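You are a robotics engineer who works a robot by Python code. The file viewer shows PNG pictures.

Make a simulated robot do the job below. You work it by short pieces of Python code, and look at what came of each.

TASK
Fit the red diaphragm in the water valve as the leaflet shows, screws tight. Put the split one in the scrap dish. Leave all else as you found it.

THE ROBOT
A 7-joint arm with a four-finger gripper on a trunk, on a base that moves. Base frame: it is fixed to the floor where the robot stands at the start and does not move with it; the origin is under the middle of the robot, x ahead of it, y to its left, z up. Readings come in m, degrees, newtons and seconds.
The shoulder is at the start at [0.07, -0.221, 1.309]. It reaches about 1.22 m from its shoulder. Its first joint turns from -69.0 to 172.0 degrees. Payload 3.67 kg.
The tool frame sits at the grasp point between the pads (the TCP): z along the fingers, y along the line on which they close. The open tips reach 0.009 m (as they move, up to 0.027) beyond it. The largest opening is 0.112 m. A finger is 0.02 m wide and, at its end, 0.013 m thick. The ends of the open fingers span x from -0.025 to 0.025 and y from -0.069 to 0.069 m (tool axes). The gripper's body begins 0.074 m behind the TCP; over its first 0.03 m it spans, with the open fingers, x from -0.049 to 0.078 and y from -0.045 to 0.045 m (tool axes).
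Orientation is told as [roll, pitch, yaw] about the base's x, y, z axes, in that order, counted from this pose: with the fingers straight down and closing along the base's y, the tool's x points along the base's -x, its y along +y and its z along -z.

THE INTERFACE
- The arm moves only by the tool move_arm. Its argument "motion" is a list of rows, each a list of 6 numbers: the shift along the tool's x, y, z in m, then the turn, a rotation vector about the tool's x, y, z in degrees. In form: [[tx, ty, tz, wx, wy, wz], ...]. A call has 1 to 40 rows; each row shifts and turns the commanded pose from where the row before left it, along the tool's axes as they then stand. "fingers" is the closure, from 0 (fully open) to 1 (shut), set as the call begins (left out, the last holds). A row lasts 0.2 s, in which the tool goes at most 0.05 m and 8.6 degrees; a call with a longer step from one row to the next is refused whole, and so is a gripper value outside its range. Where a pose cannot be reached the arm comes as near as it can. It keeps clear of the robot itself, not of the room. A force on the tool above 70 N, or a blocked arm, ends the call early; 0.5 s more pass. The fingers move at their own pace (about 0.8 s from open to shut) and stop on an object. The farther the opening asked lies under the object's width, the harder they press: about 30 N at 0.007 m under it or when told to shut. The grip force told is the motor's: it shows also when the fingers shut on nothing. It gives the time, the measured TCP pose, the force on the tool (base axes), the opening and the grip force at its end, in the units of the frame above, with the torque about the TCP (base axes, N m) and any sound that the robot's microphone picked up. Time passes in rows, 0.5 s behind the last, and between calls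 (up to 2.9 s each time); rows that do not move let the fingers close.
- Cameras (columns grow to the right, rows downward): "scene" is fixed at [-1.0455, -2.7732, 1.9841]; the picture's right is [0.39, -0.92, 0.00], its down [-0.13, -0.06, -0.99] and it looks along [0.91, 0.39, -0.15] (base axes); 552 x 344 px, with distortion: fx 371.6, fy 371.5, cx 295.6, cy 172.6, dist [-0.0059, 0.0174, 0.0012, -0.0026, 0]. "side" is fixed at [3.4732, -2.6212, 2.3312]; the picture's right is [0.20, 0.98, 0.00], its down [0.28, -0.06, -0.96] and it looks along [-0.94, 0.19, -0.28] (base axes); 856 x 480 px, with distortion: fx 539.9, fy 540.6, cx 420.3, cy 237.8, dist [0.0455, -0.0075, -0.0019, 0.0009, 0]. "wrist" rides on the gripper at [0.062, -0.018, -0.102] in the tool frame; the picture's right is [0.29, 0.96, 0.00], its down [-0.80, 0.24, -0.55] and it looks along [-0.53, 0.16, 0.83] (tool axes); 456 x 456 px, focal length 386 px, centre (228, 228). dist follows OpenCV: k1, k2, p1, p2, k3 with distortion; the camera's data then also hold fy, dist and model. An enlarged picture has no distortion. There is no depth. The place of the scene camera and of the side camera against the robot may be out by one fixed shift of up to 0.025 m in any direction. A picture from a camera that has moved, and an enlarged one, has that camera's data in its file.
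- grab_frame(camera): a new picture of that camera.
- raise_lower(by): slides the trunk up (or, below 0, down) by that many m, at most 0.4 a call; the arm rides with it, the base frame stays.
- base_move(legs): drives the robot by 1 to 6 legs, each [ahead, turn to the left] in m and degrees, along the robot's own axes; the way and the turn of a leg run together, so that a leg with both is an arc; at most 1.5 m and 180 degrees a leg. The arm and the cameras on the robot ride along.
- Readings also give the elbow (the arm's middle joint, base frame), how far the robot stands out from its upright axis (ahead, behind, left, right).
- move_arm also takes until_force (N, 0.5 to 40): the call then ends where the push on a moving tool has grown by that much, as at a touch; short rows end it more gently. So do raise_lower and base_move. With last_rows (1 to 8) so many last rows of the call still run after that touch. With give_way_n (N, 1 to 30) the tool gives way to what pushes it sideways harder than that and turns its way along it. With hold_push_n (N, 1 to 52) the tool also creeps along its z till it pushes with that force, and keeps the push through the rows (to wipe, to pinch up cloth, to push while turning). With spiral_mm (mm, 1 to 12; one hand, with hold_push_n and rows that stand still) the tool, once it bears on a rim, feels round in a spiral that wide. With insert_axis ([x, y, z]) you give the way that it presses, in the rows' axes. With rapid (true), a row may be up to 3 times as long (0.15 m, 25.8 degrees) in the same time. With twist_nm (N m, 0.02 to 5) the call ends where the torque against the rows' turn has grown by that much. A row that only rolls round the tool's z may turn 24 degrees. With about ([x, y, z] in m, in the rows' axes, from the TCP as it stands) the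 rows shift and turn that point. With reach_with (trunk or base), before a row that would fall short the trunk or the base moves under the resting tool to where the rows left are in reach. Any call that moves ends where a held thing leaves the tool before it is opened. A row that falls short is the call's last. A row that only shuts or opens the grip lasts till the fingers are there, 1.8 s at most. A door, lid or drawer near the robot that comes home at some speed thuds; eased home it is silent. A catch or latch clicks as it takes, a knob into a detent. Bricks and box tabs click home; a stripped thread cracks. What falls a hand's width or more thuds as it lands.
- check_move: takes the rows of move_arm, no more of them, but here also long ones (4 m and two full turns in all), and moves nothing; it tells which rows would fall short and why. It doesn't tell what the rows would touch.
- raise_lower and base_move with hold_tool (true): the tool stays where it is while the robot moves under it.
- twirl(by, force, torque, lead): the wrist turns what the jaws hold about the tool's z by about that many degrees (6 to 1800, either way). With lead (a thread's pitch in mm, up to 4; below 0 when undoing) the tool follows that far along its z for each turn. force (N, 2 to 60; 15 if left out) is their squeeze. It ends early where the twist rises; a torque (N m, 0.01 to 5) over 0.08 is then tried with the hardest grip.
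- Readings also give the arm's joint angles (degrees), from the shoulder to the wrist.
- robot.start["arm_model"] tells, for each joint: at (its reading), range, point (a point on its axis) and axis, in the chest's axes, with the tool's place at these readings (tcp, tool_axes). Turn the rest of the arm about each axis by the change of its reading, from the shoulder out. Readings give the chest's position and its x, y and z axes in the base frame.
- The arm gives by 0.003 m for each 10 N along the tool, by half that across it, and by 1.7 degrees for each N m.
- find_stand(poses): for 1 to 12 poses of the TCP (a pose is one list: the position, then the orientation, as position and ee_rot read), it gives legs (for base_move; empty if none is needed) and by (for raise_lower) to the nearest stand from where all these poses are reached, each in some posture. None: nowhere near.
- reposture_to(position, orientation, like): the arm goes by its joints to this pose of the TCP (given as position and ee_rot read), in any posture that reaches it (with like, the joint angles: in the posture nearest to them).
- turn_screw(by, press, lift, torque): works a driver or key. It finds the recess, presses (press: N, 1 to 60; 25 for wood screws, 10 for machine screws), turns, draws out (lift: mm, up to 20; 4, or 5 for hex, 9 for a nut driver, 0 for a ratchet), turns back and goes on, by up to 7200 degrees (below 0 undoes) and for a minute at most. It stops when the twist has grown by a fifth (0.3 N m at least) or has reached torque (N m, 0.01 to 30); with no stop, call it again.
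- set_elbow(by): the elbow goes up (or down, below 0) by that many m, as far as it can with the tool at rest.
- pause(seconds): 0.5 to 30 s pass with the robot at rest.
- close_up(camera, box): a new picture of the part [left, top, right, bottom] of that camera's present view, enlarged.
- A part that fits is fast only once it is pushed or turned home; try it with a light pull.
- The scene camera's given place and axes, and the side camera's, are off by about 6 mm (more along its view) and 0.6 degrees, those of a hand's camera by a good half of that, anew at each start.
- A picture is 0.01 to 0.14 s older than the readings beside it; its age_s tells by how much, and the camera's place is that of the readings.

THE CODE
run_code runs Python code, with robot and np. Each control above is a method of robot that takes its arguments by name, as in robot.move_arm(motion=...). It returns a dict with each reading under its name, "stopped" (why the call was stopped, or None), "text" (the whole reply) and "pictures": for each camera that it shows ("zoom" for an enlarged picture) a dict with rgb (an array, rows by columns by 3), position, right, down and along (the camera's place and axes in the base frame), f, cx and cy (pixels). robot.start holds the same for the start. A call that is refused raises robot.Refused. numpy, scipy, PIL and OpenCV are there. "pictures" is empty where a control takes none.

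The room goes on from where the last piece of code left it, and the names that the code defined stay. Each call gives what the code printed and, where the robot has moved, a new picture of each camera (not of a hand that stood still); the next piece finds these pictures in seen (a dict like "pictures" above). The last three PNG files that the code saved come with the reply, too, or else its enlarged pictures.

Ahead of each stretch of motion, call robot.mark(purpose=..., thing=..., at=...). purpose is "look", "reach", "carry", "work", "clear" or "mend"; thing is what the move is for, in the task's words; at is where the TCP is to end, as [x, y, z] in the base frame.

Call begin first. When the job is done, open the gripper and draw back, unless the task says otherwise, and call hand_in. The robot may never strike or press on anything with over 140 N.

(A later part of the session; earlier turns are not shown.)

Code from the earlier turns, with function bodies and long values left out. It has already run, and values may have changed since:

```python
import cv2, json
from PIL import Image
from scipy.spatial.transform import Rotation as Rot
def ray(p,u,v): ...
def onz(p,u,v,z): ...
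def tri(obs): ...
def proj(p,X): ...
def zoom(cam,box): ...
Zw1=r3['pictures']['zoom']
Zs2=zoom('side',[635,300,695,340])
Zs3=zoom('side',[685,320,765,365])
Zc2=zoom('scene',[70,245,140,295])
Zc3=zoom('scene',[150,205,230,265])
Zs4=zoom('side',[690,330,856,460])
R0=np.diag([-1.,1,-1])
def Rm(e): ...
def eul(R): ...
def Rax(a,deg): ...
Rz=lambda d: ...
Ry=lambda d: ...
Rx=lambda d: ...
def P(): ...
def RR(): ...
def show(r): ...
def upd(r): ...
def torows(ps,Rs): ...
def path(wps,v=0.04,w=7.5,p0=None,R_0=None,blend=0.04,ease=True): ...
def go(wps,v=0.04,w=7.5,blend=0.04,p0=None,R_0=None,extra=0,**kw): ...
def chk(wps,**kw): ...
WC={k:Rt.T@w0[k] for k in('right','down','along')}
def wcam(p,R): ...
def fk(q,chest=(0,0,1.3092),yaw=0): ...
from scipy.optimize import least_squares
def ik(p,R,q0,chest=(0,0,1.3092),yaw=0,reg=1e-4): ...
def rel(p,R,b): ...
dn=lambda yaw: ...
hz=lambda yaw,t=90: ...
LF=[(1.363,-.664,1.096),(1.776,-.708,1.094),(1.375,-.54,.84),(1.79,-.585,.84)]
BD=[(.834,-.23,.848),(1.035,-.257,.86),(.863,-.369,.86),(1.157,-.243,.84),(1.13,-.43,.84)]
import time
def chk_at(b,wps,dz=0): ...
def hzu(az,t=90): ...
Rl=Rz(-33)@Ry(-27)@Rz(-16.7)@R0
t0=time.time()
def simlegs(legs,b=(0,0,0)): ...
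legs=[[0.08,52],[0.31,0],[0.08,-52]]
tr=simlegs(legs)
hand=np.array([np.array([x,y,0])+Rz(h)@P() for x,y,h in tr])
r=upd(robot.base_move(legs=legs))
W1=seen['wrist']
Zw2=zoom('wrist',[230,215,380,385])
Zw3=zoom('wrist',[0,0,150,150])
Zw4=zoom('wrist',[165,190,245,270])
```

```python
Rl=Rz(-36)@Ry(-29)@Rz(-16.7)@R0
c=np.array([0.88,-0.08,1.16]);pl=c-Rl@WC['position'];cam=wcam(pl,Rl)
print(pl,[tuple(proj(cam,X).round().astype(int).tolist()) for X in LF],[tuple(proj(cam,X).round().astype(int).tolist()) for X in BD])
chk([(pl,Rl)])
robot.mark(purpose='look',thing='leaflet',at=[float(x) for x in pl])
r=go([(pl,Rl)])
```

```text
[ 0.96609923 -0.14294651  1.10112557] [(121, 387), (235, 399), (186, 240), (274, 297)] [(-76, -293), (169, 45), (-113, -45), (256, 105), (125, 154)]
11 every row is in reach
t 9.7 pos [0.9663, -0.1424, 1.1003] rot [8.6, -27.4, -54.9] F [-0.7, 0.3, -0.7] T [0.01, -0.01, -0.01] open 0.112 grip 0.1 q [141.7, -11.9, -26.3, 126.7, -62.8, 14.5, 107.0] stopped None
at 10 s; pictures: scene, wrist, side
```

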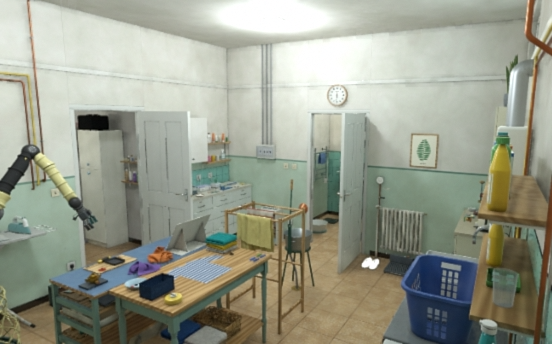

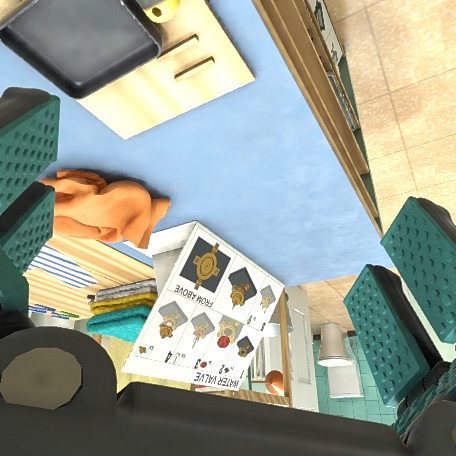

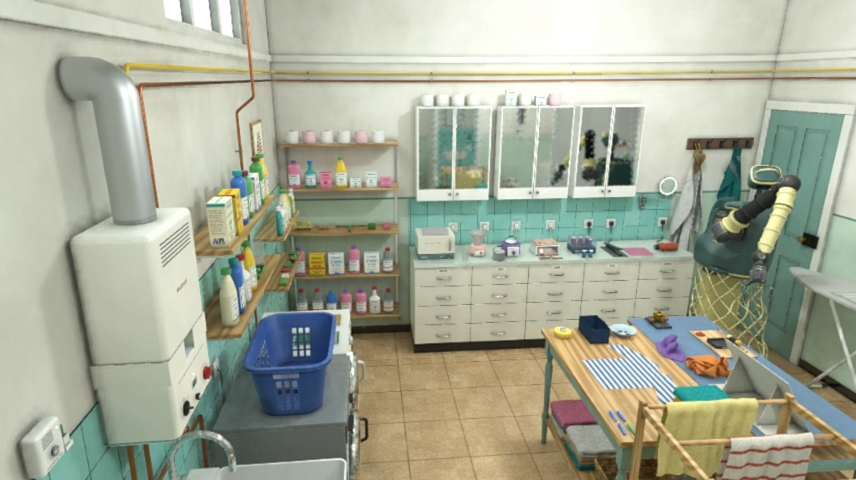

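```python
W2=seen['wrist']
Zw5=zoom('wrist',[110,0,270,160])
K=6;x0,y0=114,212
mos=np.zeros((76*3*K,76*3*K,3),np.uint8)
for i in range(3):
    for j in range(3):
        if j==2 and i==2: continue
        z=zoom('wrist',[x0+76*j,y0+76*i,x0+76*(j+1),y0+76*(i+1)])
        mos[i*456:(i+1)*456,j*456:(j+1)*456]=z['rgb']
src=(np.array([[238,391],[122,372],[197,221],[285,286]],float)-[x0,y0])*K
dst=np.array([[40,40],[1640,40],[1640,1160],[40,1160]],float)
H=cv2.getPerspectiveTransform(src.astype('f'),dst.astype('f'))
leaf=cv2.warpPerspective(mos,H,(1680,1200),flags=cv2.INTER_CUBIC)
Image.fromarray(leaf).save('leaf.png');Image.fromarray(mos[::-1,::-1]).save('mos.png');Image.fromarray(Zw5['rgb']).save('slats.png')
```

```text
at 10 s; pictures: leaf.png, mos.png, slats.png
```

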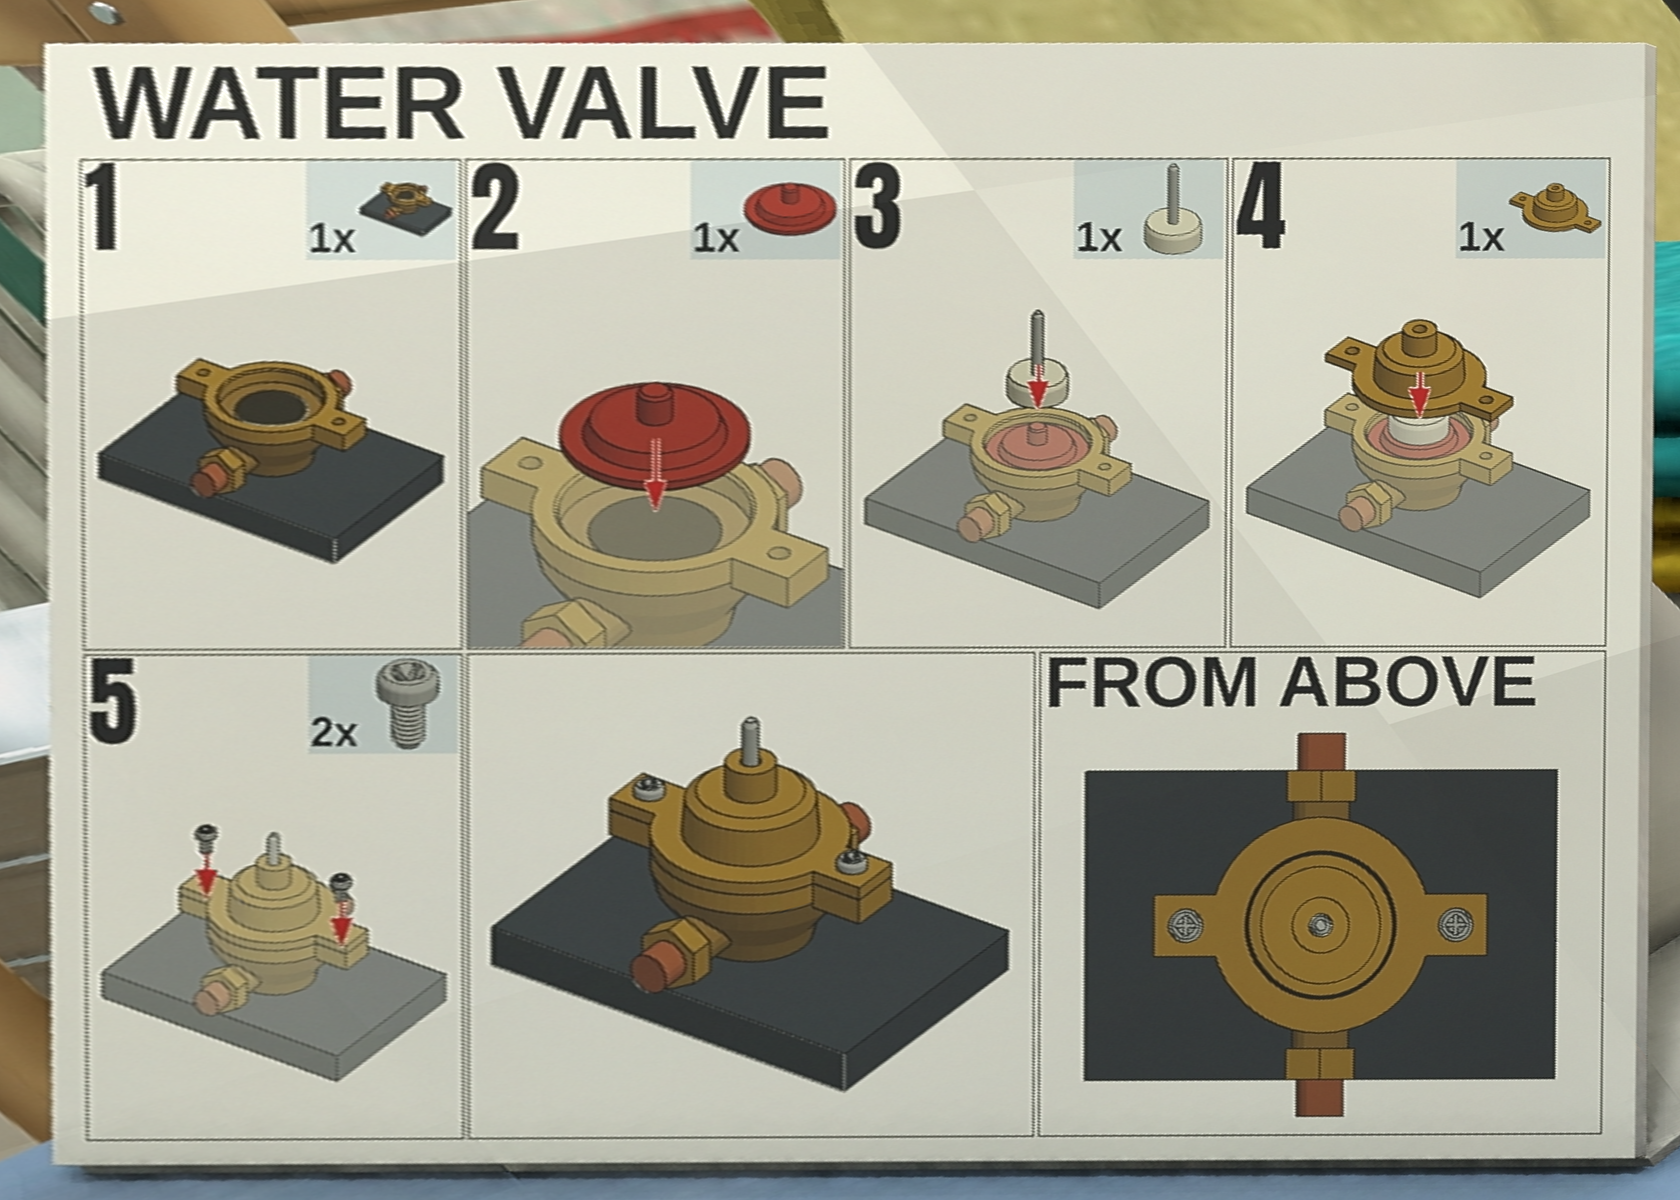

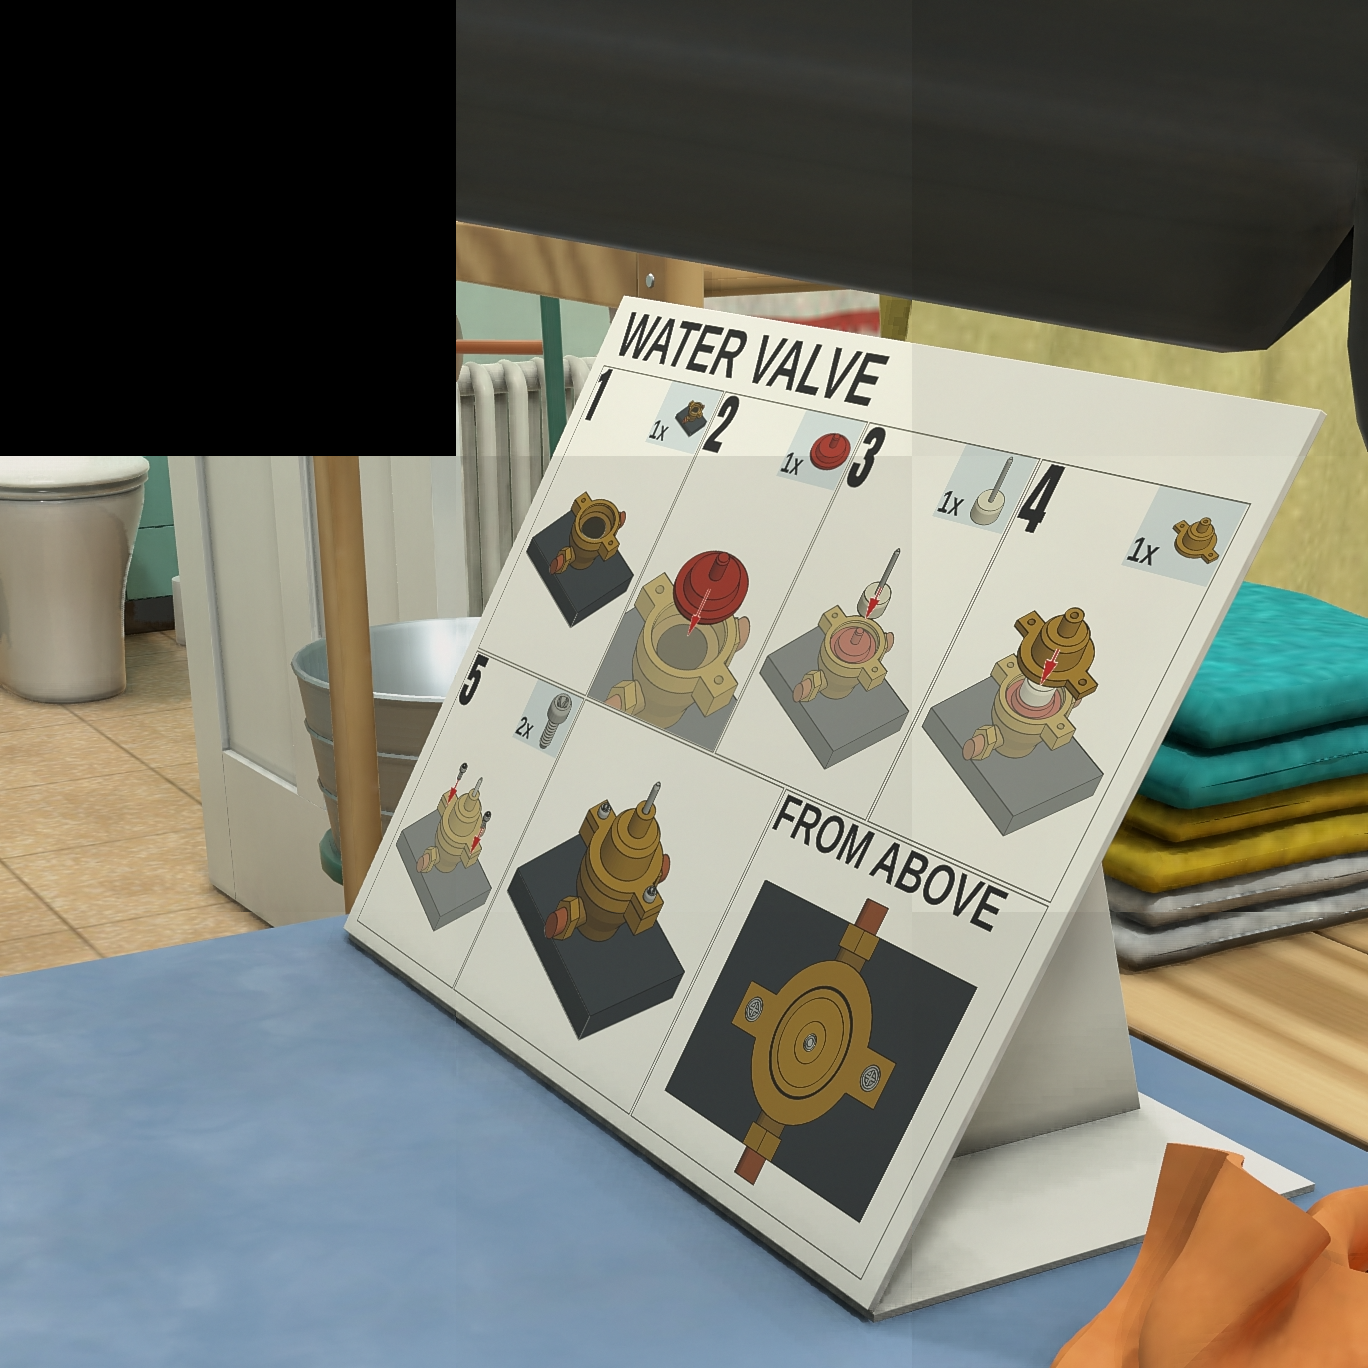

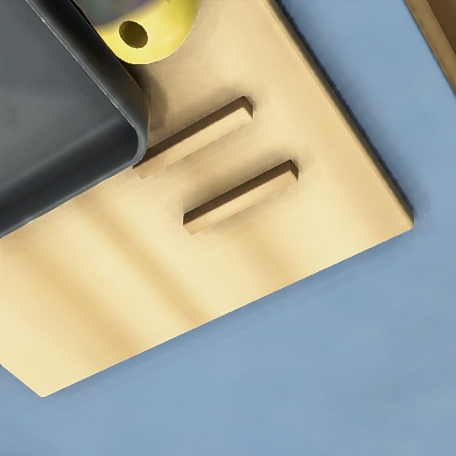

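```python
print('hole',tri([(Zw2,128,391),(Zw5,133,34)]),tri([(Zs3,562,214),(Zw5,133,34)]))
print('slat ends',tri([(Zw2,68,447),(Zw5,299,172)]),tri([(Zw2,90,411),(Zw5,253,108)]))
print('board corner0',tri([(Zw1,276,333),(W1,184.5,175)]))
print('screwB',tri([(Zw1,162,294),(Zw3,88,154)]))
for z in (0.825,0.83,0.835): print(z,onz(Zw2,376,43,z),onz(Zw5,413,226,z),onz(Zw5,43,396,z),onz(W1,184.5,175,z))
def crop(p,box,k=4,name='c.png',grid=0):
    a=p['rgb'][box[1]:box[3],box[0]:box[2]]
    a=cv2.resize(a,None,fx=k,fy=k,interpolation=cv2.INTER_CUBIC)
    if grid:
        a=a.copy()
        for x in range((box[0]//grid+1)*grid,box[2],grid):
            X=int((x-box[0]+.5)*k);cv2.line(a,(X,0),(X,8),(255,0,255),1);cv2.putText(a,str(x),(X-12,20),0,0.4,(255,0,255),1)
        for y in range((box[1]//grid+1)*grid,box[3],grid):
            Y=int((y-box[1]+.5)*k);cv2.line(a,(0,Y),(8,Y),(255,0,255),1);cv2.putText(a,str(y),(10,Y+4),0,0.4,(255,0,255),1)
    Image.fromarray(a).save(name)
def ortho(p,z,xr,yr,res=0.0003):
    xs=np.arange(xr[0],xr[1],res);ys=np.arange(yr[1],yr[0],-res)
    X,Y=np.meshgrid(xs,ys);D=np.stack([X,Y,np.full_like(X,z)],-1)-p['position']
    w=D@p['along'];u=p['cx']+p['f']*(D@p['right'])/w;v=p['cy']+p['f']*(D@p['down'])/w
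    return cv2.remap(p['rgb'],u.astype('f'),v.astype('f'),cv2.INTER_CUBIC)
crop(Zw2,[60,20,400,430],3,'d.png',20)
crop(Zs3,[330,80,630,290],4,'d2.png',20)
crop(Zc2,[130,65,330,170],5,'d3.png',20)
```

```text
hole (array([ 1.0114678 , -0.25087508,  0.84257529]), [0.0021, 0.0021]) (array([ 1.00529822, -0.24048953,  0.86348367]), [0.0009, 0.0009])
slat ends (array([ 1.09614436, -0.25437948,  0.81578732]), [0.0019, 0.0019]) (array([ 1.06629351, -0.25142597,  0.81470095]), [0.0023, 0.0023])
board corner0 (array([ 0.80393951, -0.39796522,  0.80385829]), [0.0006, 0.0006])
screwB (array([ 0.7093951 , -0.51930907,  0.8619324 ]), [0.0005, 0.0005])
0.825 [ 0.81084794 -0.21365015  0.825     ] [ 1.13655223 -0.23109127  0.825     ] [ 1.11895137 -0.41964902  0.825     ] [ 0.79388049 -0.39842499  0.825     ]
0.83 [ 0.80808805 -0.21650081  0.83      ] [ 1.13275175 -0.2288328   0.83      ] [ 1.11541398 -0.41457206  0.83      ] [ 0.79138155 -0.39843384  0.83      ]
0.835 [ 0.80532816 -0.21935147  0.835     ] [ 1.12895127 -0.22657434  0.835     ] [ 1.11187659 -0.40949509  0.835     ] [ 0.78888262 -0.39844268  0.835     ]
at 10 s; pictures: d.png, d2.png, d3.png
```

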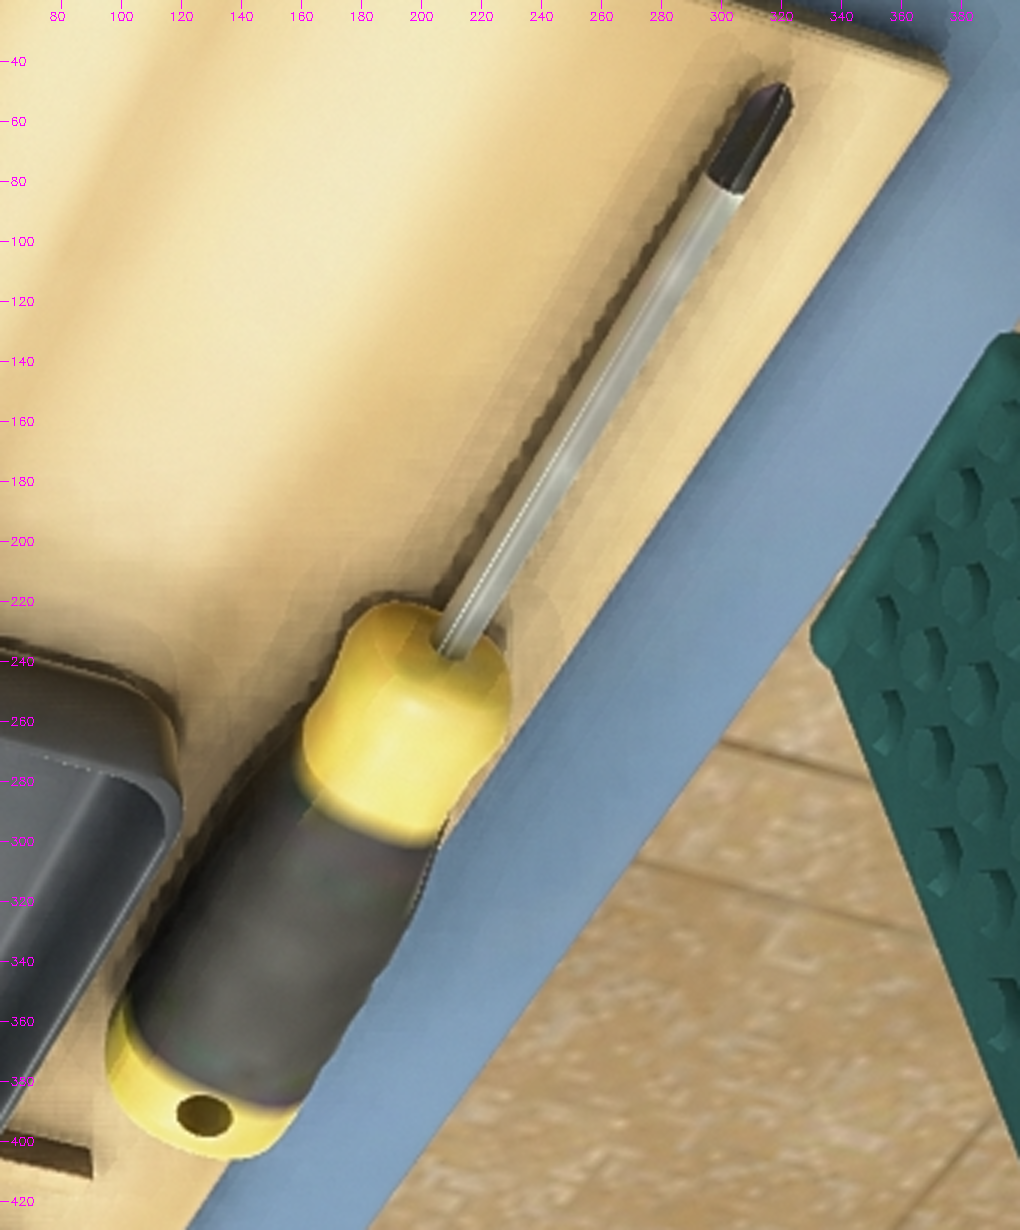

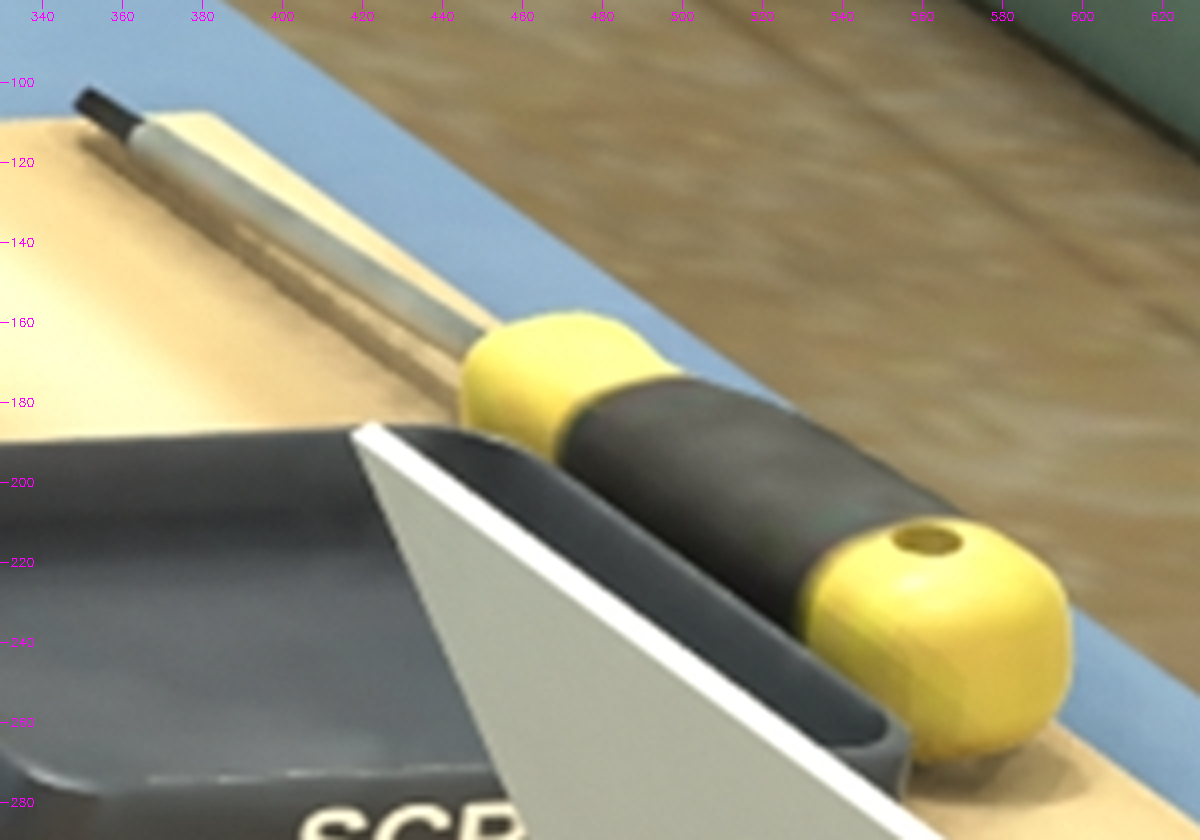

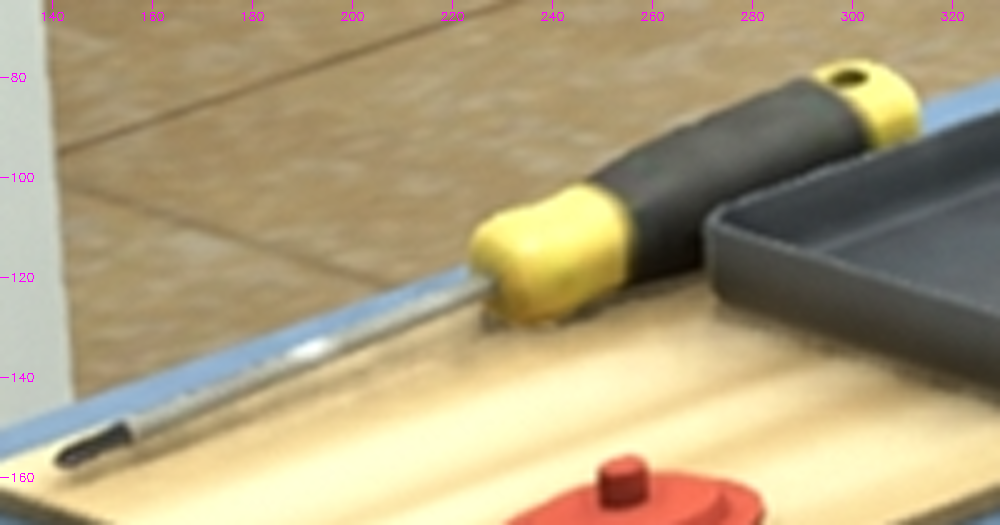

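```python
OBS=[]  # (name, camkind, picture, u, v, sigma_px)
def ob(name,kind,p,u,v,s=1.5): OBS.append((name,kind,{k:p[k] for k in p if k!='rgb'},u,v,s))
def mospic(W,x0,y0,K=6):
    q={k:W[k] for k in W if k!='rgb'};q['f']=W['f']*K;q['cx']=(W['cx']-x0)*K;q['cy']=(W['cy']-y0)*K;return q
M2=mospic(W2,114,212)
for n,l in {
 'pin':[('side',Zs2,369,110),('scene',Zc2,191,178),('wrist',Zw1,212,321)],
 'sA':[('side',Zs2,317,148),('scene',Zc2,152,234),('wrist',Zw1,241,191)],
 'sB':[('side',Zs2,401,217),('scene',Zc2,236,202),('wrist',Zw1,162,294),('wrist',Zw3,88,154)],
 'red':[('side',Zs3,178,129),('scene',Zc2,254,157),('wrist',Zw4,229,265)],
 'tip0':[('side',Zs3,350,104),('scene',Zc2,141,157),('wrist',Zw2,320,49)],
 'hole0':[('side',Zs3,561,214),('scene',Zc2,299,80),('wrist',Zw2,127.5,391),('wrist',Zw5,133,34)],
 'b0':[('side',Zs3,60,123),('scene',Zc2,229,196),('wrist',Zw1,276,333),('wrist',W1,184.5,175)],
 'b1':[('side',Zs3,382,108),('scene',Zc2,124,160),('wrist',Zw2,375,45)],
 'b2':[('side',Zs3,762,382),('scene',Zc2,388,67),('wrist',Zw5,413,226)],
 'b3':[('scene',Zc2,496,97),('wrist',Zw5,43,396),('wrist',W1,119,373)],
 'lf0':[('side',Zs3,422,186),('scene',Zc3,199,113),('wrist',M2,1367-1325,1367-410)],
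 'lf1':[('side',Zs4,586,196),('scene',Zc3,395,50),('wrist',M2,1367-625,1367-296)],
 'pl_pp':[('side',Zs2,510,318),('wrist',Zw3,330,302)],
 'pl_pm':[('side',Zs2,328,323),('scene',Zc2,296,244),('wrist',Zw1,57,235)],
 'pl_mm':[('side',Zs2,194,206),('scene',Zc2,156,303),('wrist',Zw1,166,39)],
}.items():
    for k,p,u,v in l: ob(n,k,p,u,v,1.0 if p is W1 else 2.0)
COR={k:np.zeros(6) for k in('wrist','side','scene')}
def corr(p,c):
    B=np.array([p['right'],p['down'],p['along']]).T
    B2=B@Rot.from_rotvec(c[3:]).as_matrix();q=dict(p)
    q['position']=p['position']+B@c[:3];q['right'],q['down'],q['along']=B2.T;return q
def C(p,kind='wrist'): return corr(p,COR[kind])
PT={}
def bundle(verbose=True,extra=None):
    names=sorted({o[0] for o in OBS});kinds=['wrist','side','scene']
    x0=np.r_[np.concatenate([COR[k] for k in kinds]),np.zeros(3),np.concatenate([PT[n] if n in PT else tri([(o[2],o[3],o[4]) for o in OBS if o[0]==n])[0] for n in names])]
    Bs={k:np.array([robot.start['pictures'][k][a] for a in('right','down','along')]).T for k in kinds}
    def f(x,det=False):
        c={k:x[6*i:6*i+6] for i,k in enumerate(kinds)};sh=x[18:21];X={n:x[21+3*i:24+3*i] for i,n in enumerate(names)}
        r=[]
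        for n,k,p,u,v,s in OBS:
            q=corr(p,c[k]);e=proj(q,X[n])-[u,v]
            d=np.linalg.norm(X[n]-q['position']);sg=np.hypot(s,q['f']*(0.0004/d if k=='wrist' else 0))
            r+=list(e/sg)
            if det and np.linalg.norm(e/sg)>1.5: print('  resid',n,k,e.round(1))
        r+=list(c['wrist'][:3]/0.003)+list(c['wrist'][3:]/0.005)
        for k in kinds[1:]: r+=list((c[k][:3]-Bs[k].T@sh)/[0.005,0.005,0.01])+list(c[k][3:]/0.008)
        r+=list(sh/0.015)
        if extra: r+=list(extra(X))
        return np.array(r)
    s=least_squares(f,x0,loss='soft_l1',f_scale=2,x_scale=0.001)
    cov=np.linalg.inv(s.jac.T@s.jac);sd=np.sqrt(np.diag(cov))
    for i,k in enumerate(kinds): COR[k]=s.x[6*i:6*i+6]
    for i,n in enumerate(names): PT[n]=s.x[21+3*i:24+3*i]
    if verbose:
        f(s.x,True);print('cost',s.cost,'wrist',(COR['wrist'][:3]*1e3).round(1),np.degrees(COR['wrist'][3:]).round(2),'sd',(sd[:3]*1e3).round(1),np.degrees(sd[3:6]).round(2),'shift',s.x[18:21].round(3))
        for i,n in enumerate(names):
            if verbose is True or n in verbose: print(n,PT[n].round(4),(sd[21+3*i:24+3*i]*1e3).round(1))
flat=lambda X:[(X[a][2]-X['b0'][2])/0.0005 for a in('b1','b2','b3')]+[(X['sA'][2]-X['sB'][2])/0.0003]+[(X[a][2]-X['pl_pp'][2])/0.001 for a in('pl_pm','pl_mm')]
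bundle(extra=flat)
```

```text
resid b0 scene [4.9 1.9]
  resid pl_mm side [-4.8  0.6]
  resid pl_mm wrist [1.6 9.4]
cost 20.021518113132622 wrist [-0.9 -2.2 -3.8] [0.12 0.14 0.25] sd [2.1 2.6 2.2] [0.18 0.18 0.13] shift [ 0.006  0.002 -0.007]
b0 [ 0.7984 -0.3992  0.8068] [1.5 2.1 3.5]
b1 [ 0.8191 -0.2027  0.8068] [1.5 2.2 3.6]
b2 [ 1.1459 -0.2356  0.8069] [1.6 2.2 3.6]
b3 [ 1.1269 -0.432   0.8069] [1.5 2.3 3.6]
hole0 [ 1.0104 -0.2501  0.8395] [1.3 2.1 3.6]
lf0 [ 1.3506 -0.6562  1.0663] [1.9 3.  3.6]
lf1 [ 1.7695 -0.6968  1.0666] [3.2 3.5 4.4]
pin [ 0.6619 -0.5163  0.9049] [1.8 2.1 3.4]
pl_mm [ 0.5807 -0.5584  0.8155] [2.1 2.3 3.5]
pl_pm [ 0.7287 -0.5731  0.8172] [1.8 2.2 3.5]
pl_pp [ 0.7403 -0.4754  0.8165] [1.4 2.1 3.5]
red [ 0.8527 -0.3658  0.8258] [1.4 2.  3.6]
sA [ 0.6182 -0.5122  0.8627] [1.7 2.1 3.3]
sB [ 0.7051 -0.521   0.8627] [1.4 2.  3.3]
tip0 [ 0.8222 -0.2271  0.8133] [1.5 2.2 3.7]
at 10 s; pictures: none, as the robot has not moved
```

```python
def orthoG(p,z,xr,yr,res=0.0003,step=0.01,name=None):
    a=ortho(p,z,xr,yr,res).copy()
    for x in np.arange(np.ceil(xr[0]/step)*step,xr[1],step):
        X=int((x-xr[0])/res);cv2.line(a,(X,0),(X,10),(255,0,255),1)
        if round(x/step)%2==0: cv2.putText(a,'%.2f'%x,(X-16,24),0,0.45,(255,0,255),1)
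        for y in np.arange(np.ceil(yr[0]/step)*step,yr[1],step): cv2.circle(a,(X,int((yr[1]-y)/res)),1,(255,0,255),-1)
    for y in np.arange(np.ceil(yr[0]/step)*step,yr[1],step):
        Y=int((yr[1]-y)/res);cv2.line(a,(0,Y),(10,Y),(255,0,255),1)
        if round(y/step)%2==0: cv2.putText(a,'%.2f'%y,(12,Y+4),0,0.45,(255,0,255),1)
    if name: Image.fromarray(a).save(name)
    return a
orthoG(C(Zw2),0.824,(0.8,1.1),(-0.33,-0.16),0.00025,name='o1.png')
orthoG(C(W1),0.826,(0.68,1.16),(-0.46,-0.14),0.0004,name='o2.png')
orthoG(C(Zw5),0.824,(0.96,1.17),(-0.40,-0.19),0.00025,name='o3.png');
```

```text
at 10 s; pictures: o1.png, o2.png, o3.png
```

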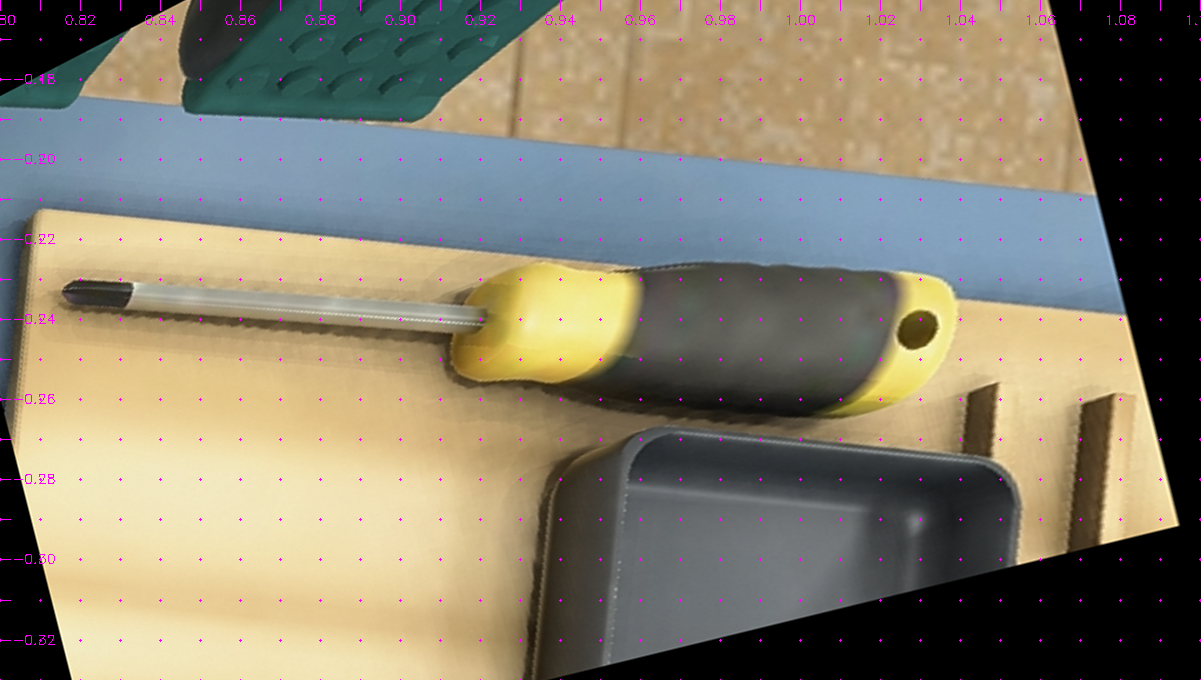

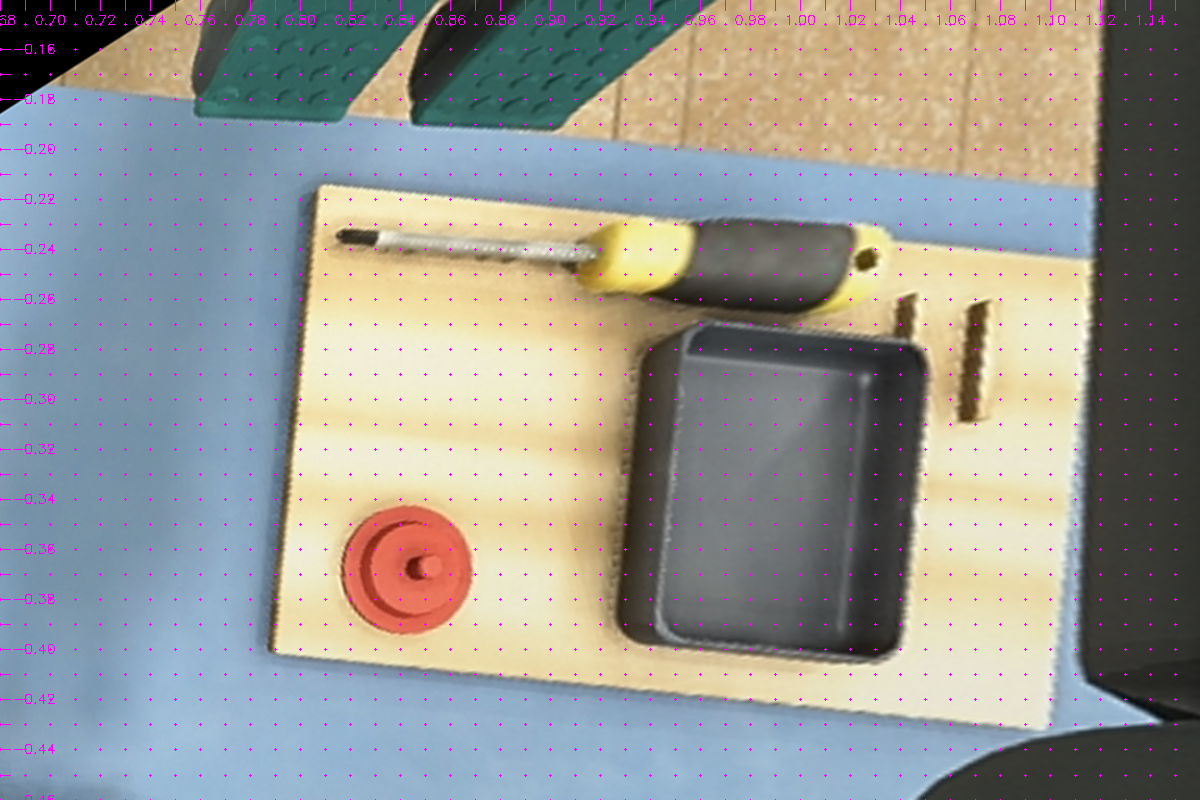

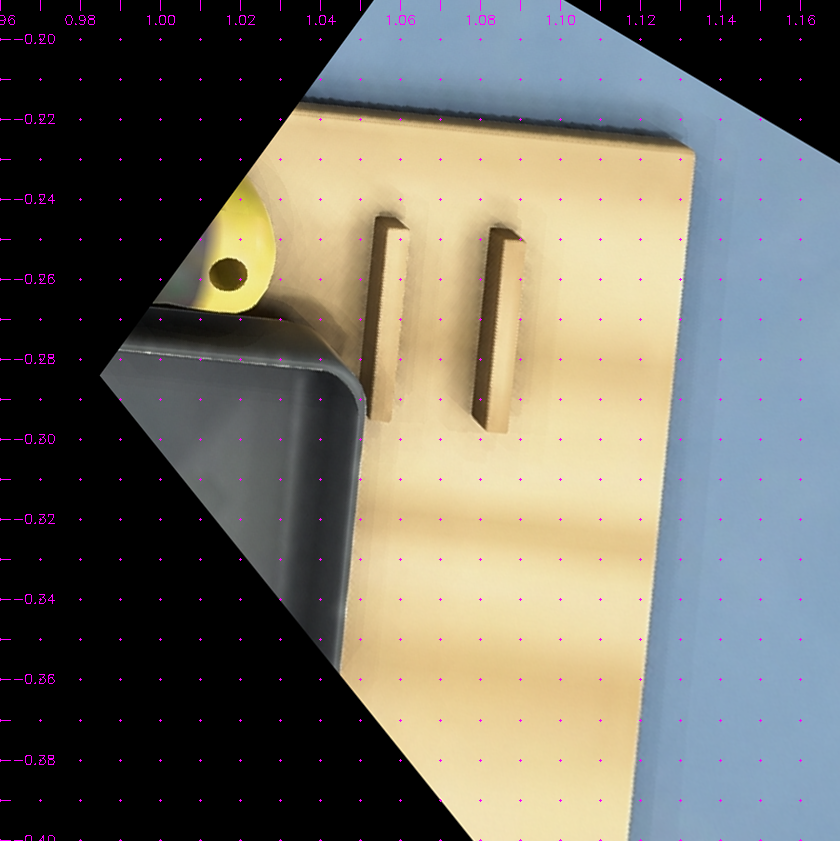

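```python
def tare(n=6):
    F=[];T=[]
    for i in range(n):
        r=robot.grab_frame(camera='wrist');F.append(r.get('ft_force'));T.append(r.get('torque'))
    return F,T
g0=np.array([0.921,-0.2392,0.885])
chk([(g0,dn(-7))])
robot.mark(purpose='reach',thing='screwdriver',at=[0.921,-0.239,0.837])
r=go([(g0+[0.01,0.02,0.07],dn(-15)),(g0,dn(-7))],fingers=0.58)
W3=r['pictures']['wrist']
print(robot.grab_frame(camera='wrist')['text'])
```

```text
9 every row is in reach
t 12.2 pos [0.9228, -0.2394, 0.8879] rot [0.0, -0.3, -7.1] F [-0.2, -0.1, 0.0] T [-0.01, 0.0, -0.01] open 0.0467 grip 0.1 q [119.0, 6.4, -29.9, 107.8, -118.5, 26.4, 105.6] stopped None
Traceback (most recent call last):
  File "code15", line 11, in <module>
    W3=r['pictures']['wrist']
       ~~~~~~~~~~~~~^^^^^^^^^
KeyError: 'wrist'
at 12 s; pictures: scene, wrist, side
```

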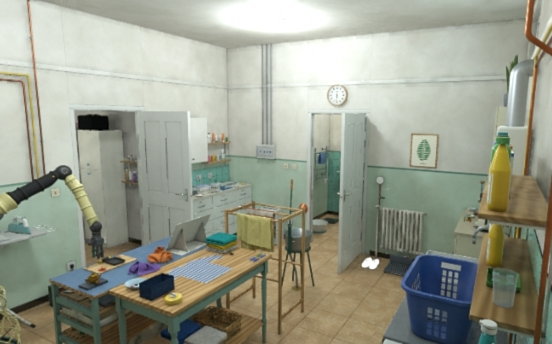

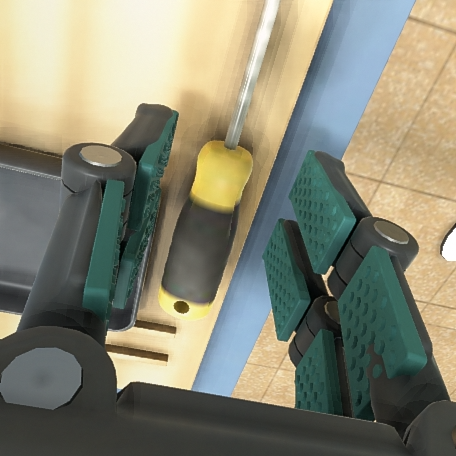

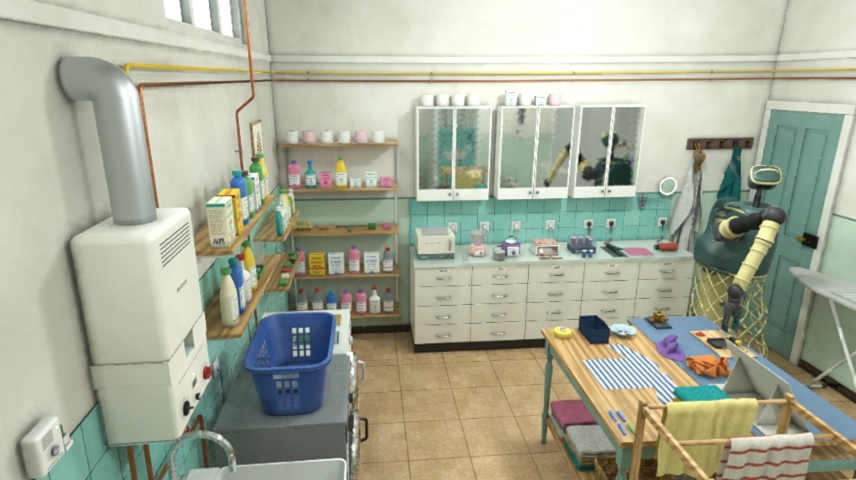

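```python
def now():
    r=robot.grab_frame(camera='wrist');return r
r=now();print(r['text']);print(r.keys())
W3=r['pictures']['wrist']
def big(cam='wrist',K=3,box=(0,0,456,456)):
    """mosaic of enlarged tiles -> one big picture"""
    s=456//K;nx=int(np.ceil((box[2]-box[0])/s));ny=int(np.ceil((box[3]-box[1])/s))
    x0=min(box[0],456-nx*s);y0=min(box[1],456-ny*s)
    m=np.zeros((456*ny,456*nx,3),np.uint8);q=None
    for i in range(ny):
        for j in range(nx):
            z=zoom(cam,[x0+s*j,y0+s*i,x0+s*(j+1),y0+s*(i+1)]);m[i*456:(i+1)*456,j*456:(j+1)*456]=z['rgb']
            if q is None:q=dict(z)
    q['rgb']=m;return q
B3=big();print({k:v for k,v in B3.items() if k!='rgb'})
crop(B3,[0,0,1368,1368],1,'b.png',50)
```

```text
taken
dict_keys(['stopped', 'text', 'taken', 'pictures'])
{'position': array([ 0.8601, -0.2487,  0.9886]), 'right': array([-0.169 ,  0.9856, -0.    ]), 'down': array([0.8165, 0.1399, 0.5601]), 'along': array([ 0.5521,  0.0946, -0.8284]), 'f': 1158.9, 'cx': 684.0, 'cy': 684.0, 'age_s': 0.093}
at 12 s; pictures: b.png
```

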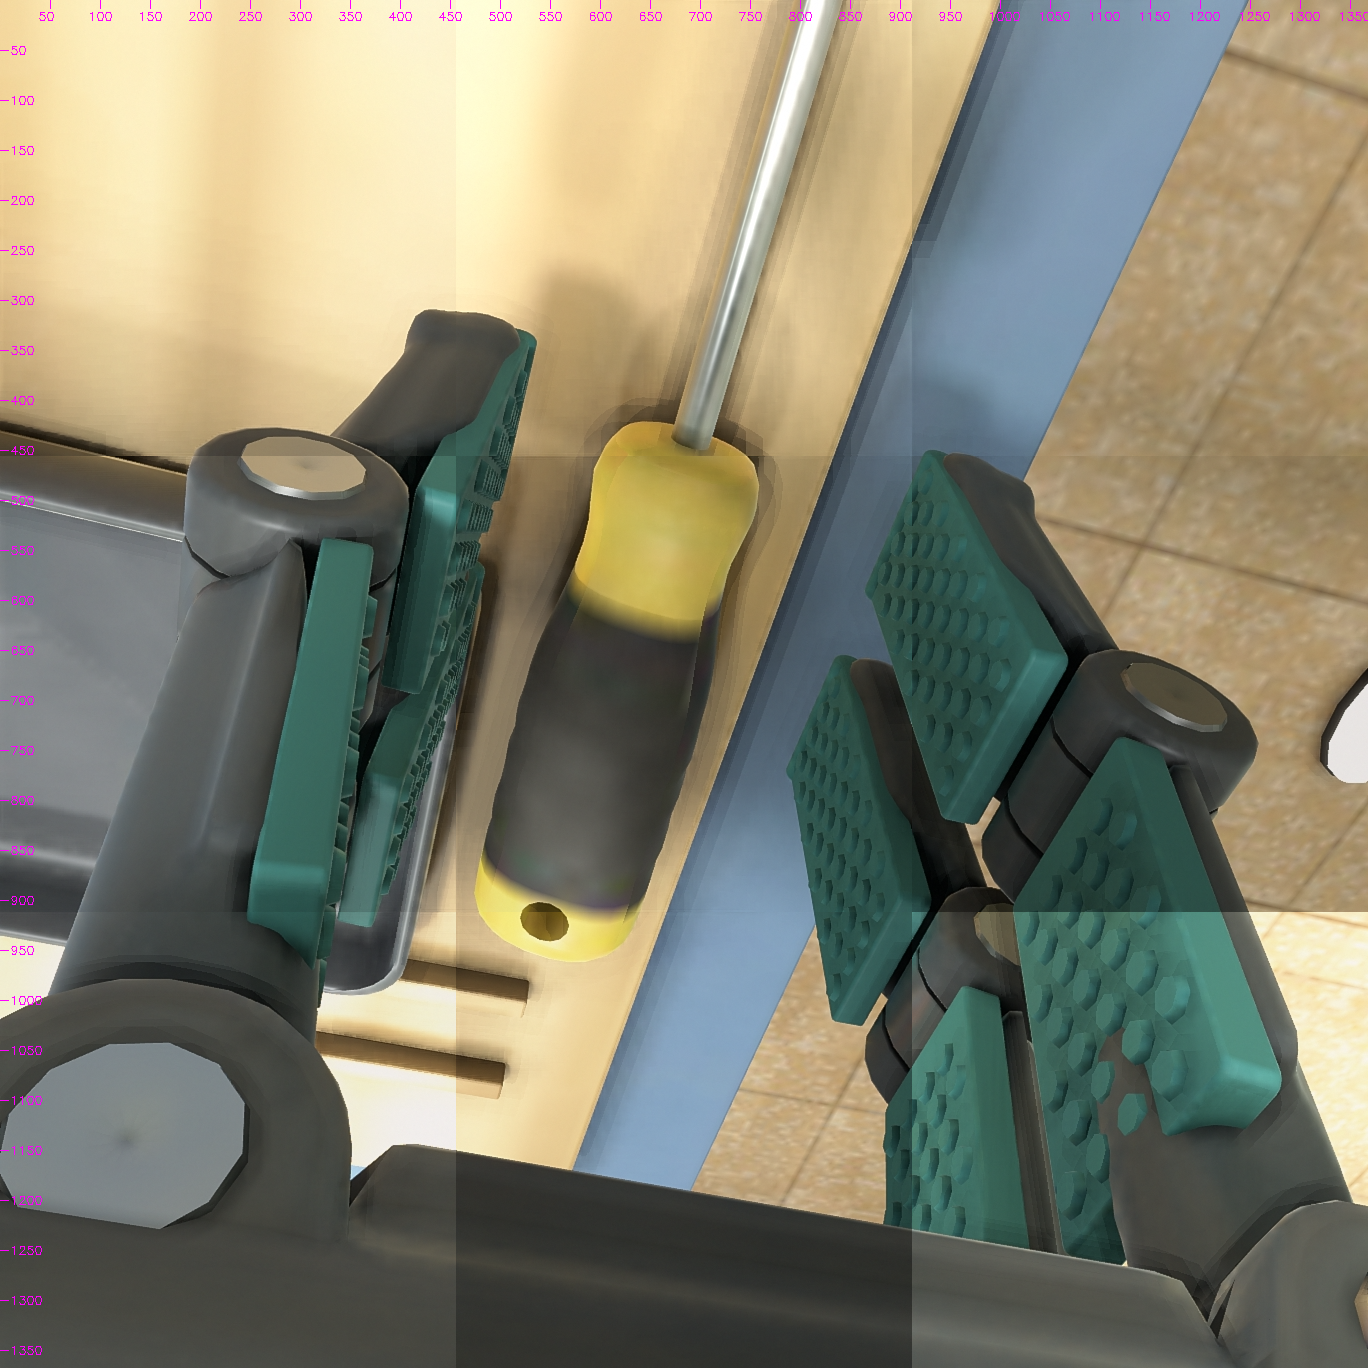

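```python
BT=np.array([WC['right'],WC['down'],WC['along']]).T
def toolpose(p):
    B=np.array([p['right'],p['down'],p['along']]).T
    R=Rot.from_matrix(B@BT.T).as_matrix();return p['position']-R@WC['position'],R
def intool(p):
    q={k:p[k] for k in('f','cx','cy')};q.update(WC);return q
pp,Rr=toolpose(B3);print(pp,eul(Rr))
def ony(p,u,v,y):
    o,d=ray(p,u,v);return o+d*(y-o[1])/d[1]
def onx(p,u,v,x):
    o,d=ray(p,u,v);return o+d*(x-o[0])/d[0]
for q in (intool(B3),C(intool(B3))):
    for u,v,x in [(928,453,.025),(866,590,.005),(838,657,-.005),(786,770,-.025),(536,338,.025),(484,567,-.005),(1035,652,.025),(945,818,.005),(833,1018,-.025)]:
        print((u,v),onx(q,u,v,x).round(4),ony(q,u,v,0.0238*np.sign(u-700)).round(4))
    print()
ob('hole0','wrist',B3,544,921)
ob('shaft0','wrist',B3,693,438,3);ob('shaft0','wrist',Zw2,210,234,2)
ob('slat1','wrist',B3,529,1002,3);ob('slat1','wrist',Zw2,90,411);ob('slat1','wrist',Zw5,252,109)
ob('slat2','wrist',B3,503,1084,3);ob('slat2','wrist',Zw2,69,448);ob('slat2','wrist',Zw5,299,173)
bundle(extra=flat)
```

```text
[ 0.924609   -0.23801147  0.88580952] [ 0.09234148 -0.34873836 -6.99613252]
(928, 453) [0.025  0.019  0.0089] [0.0202 0.0238 0.0233]
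(866, 590) [0.005  0.0211 0.0156] [0.0011 0.0238 0.0237]
(838, 657) [-0.005   0.0215  0.0162] [-0.0089  0.0238  0.0231]
(786, 770) [-0.025   0.0221  0.0187] [-0.0288  0.0238  0.0239]
(536, 338) [ 0.025  -0.0221  0.0089] [ 0.0086 -0.0238  0.0586]
(484, 567) [-0.005  -0.0223  0.0158] [-0.0308 -0.0238  0.0616]
(1035, 652) [ 0.025   0.0206 -0.0288] [ 0.022   0.0238 -0.0227]
(945, 818) [ 0.005   0.0229 -0.0247] [ 0.0038  0.0238 -0.023 ]
(833, 1018) [-0.025   0.024  -0.0224] [-0.0245  0.0238 -0.0228]

(928, 453) [0.025  0.0212 0.0185] [0.0225 0.0238 0.0262]
(866, 590) [0.005  0.0221 0.0217] [0.0025 0.0238 0.0269]
(838, 657) [-0.005   0.0221  0.0212] [-0.0079  0.0238  0.0263]
(786, 770) [-0.025   0.0221  0.0222] [-0.0286  0.0238  0.0274]
(536, 338) [ 0.025  -0.0241  0.019 ] [ 0.0287 -0.0238  0.0078]
(484, 567) [-0.005  -0.0242  0.0211] [ 0.0022 -0.0238  0.0083]
(1035, 652) [ 0.025   0.0227 -0.0233] [ 0.024   0.0238 -0.0213]
(945, 818) [ 0.005   0.0237 -0.0216] [ 0.0049  0.0238 -0.0214]
(833, 1018) [-0.025   0.0239 -0.0207] [-0.0247  0.0238 -0.021 ]

  resid b0 scene [4.9 1.9]
  resid pl_mm side [-4.7  0.5]
  resid pl_mm wrist [1.6 9.6]
cost 22.040608860549412 wrist [-1.2 -2.9 -4.7] [-0.03  0.2   0.25] sd [2.1 2.6 2.1] [0.11 0.12 0.13] shift [ 0.006  0.004 -0.005]
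b0 [ 0.798  -0.3991  0.8083] [1.4 2.1 3.5]
b1 [ 0.8186 -0.2027  0.8082] [1.5 2.2 3.5]
b2 [ 1.1453 -0.2349  0.8083] [1.5 2.1 3.5]
b3 [ 1.1267 -0.4315  0.8083] [1.4 2.2 3.5]
hole0 [ 1.01   -0.2494  0.8411] [1.1 2.  3.5]
lf0 [ 1.3503 -0.6554  1.0679] [1.8 2.8 3.5]
lf1 [ 1.7697 -0.696   1.0691] [3.  3.1 3.9]
pin [ 0.6615 -0.5162  0.9062] [1.7 2.1 3.4]
pl_mm [ 0.5804 -0.5584  0.8168] [2.1 2.2 3.5]
pl_pm [ 0.7284 -0.573   0.8187] [1.7 2.1 3.4]
pl_pp [ 0.7398 -0.4752  0.8179] [1.3 2.  3.4]
red [ 0.8522 -0.3657  0.8271] [1.3 2.  3.5]
sA [ 0.6177 -0.5121  0.864 ] [1.7 2.1 3.3]
sB [ 0.7046 -0.5207  0.864 ] [1.3 2.  3.3]
shaft0 [ 0.9236 -0.2368  0.8193] [1.8 2.1 4.2]
slat1 [ 1.0653 -0.2501  0.8131] [1.3 2.  3.7]
slat2 [ 1.0955 -0.253   0.8138] [1.5 2.  3.7]
tip0 [ 0.8218 -0.2271  0.8147] [1.5 2.2 3.6]
at 12 s; pictures: none, as the robot has not moved
```

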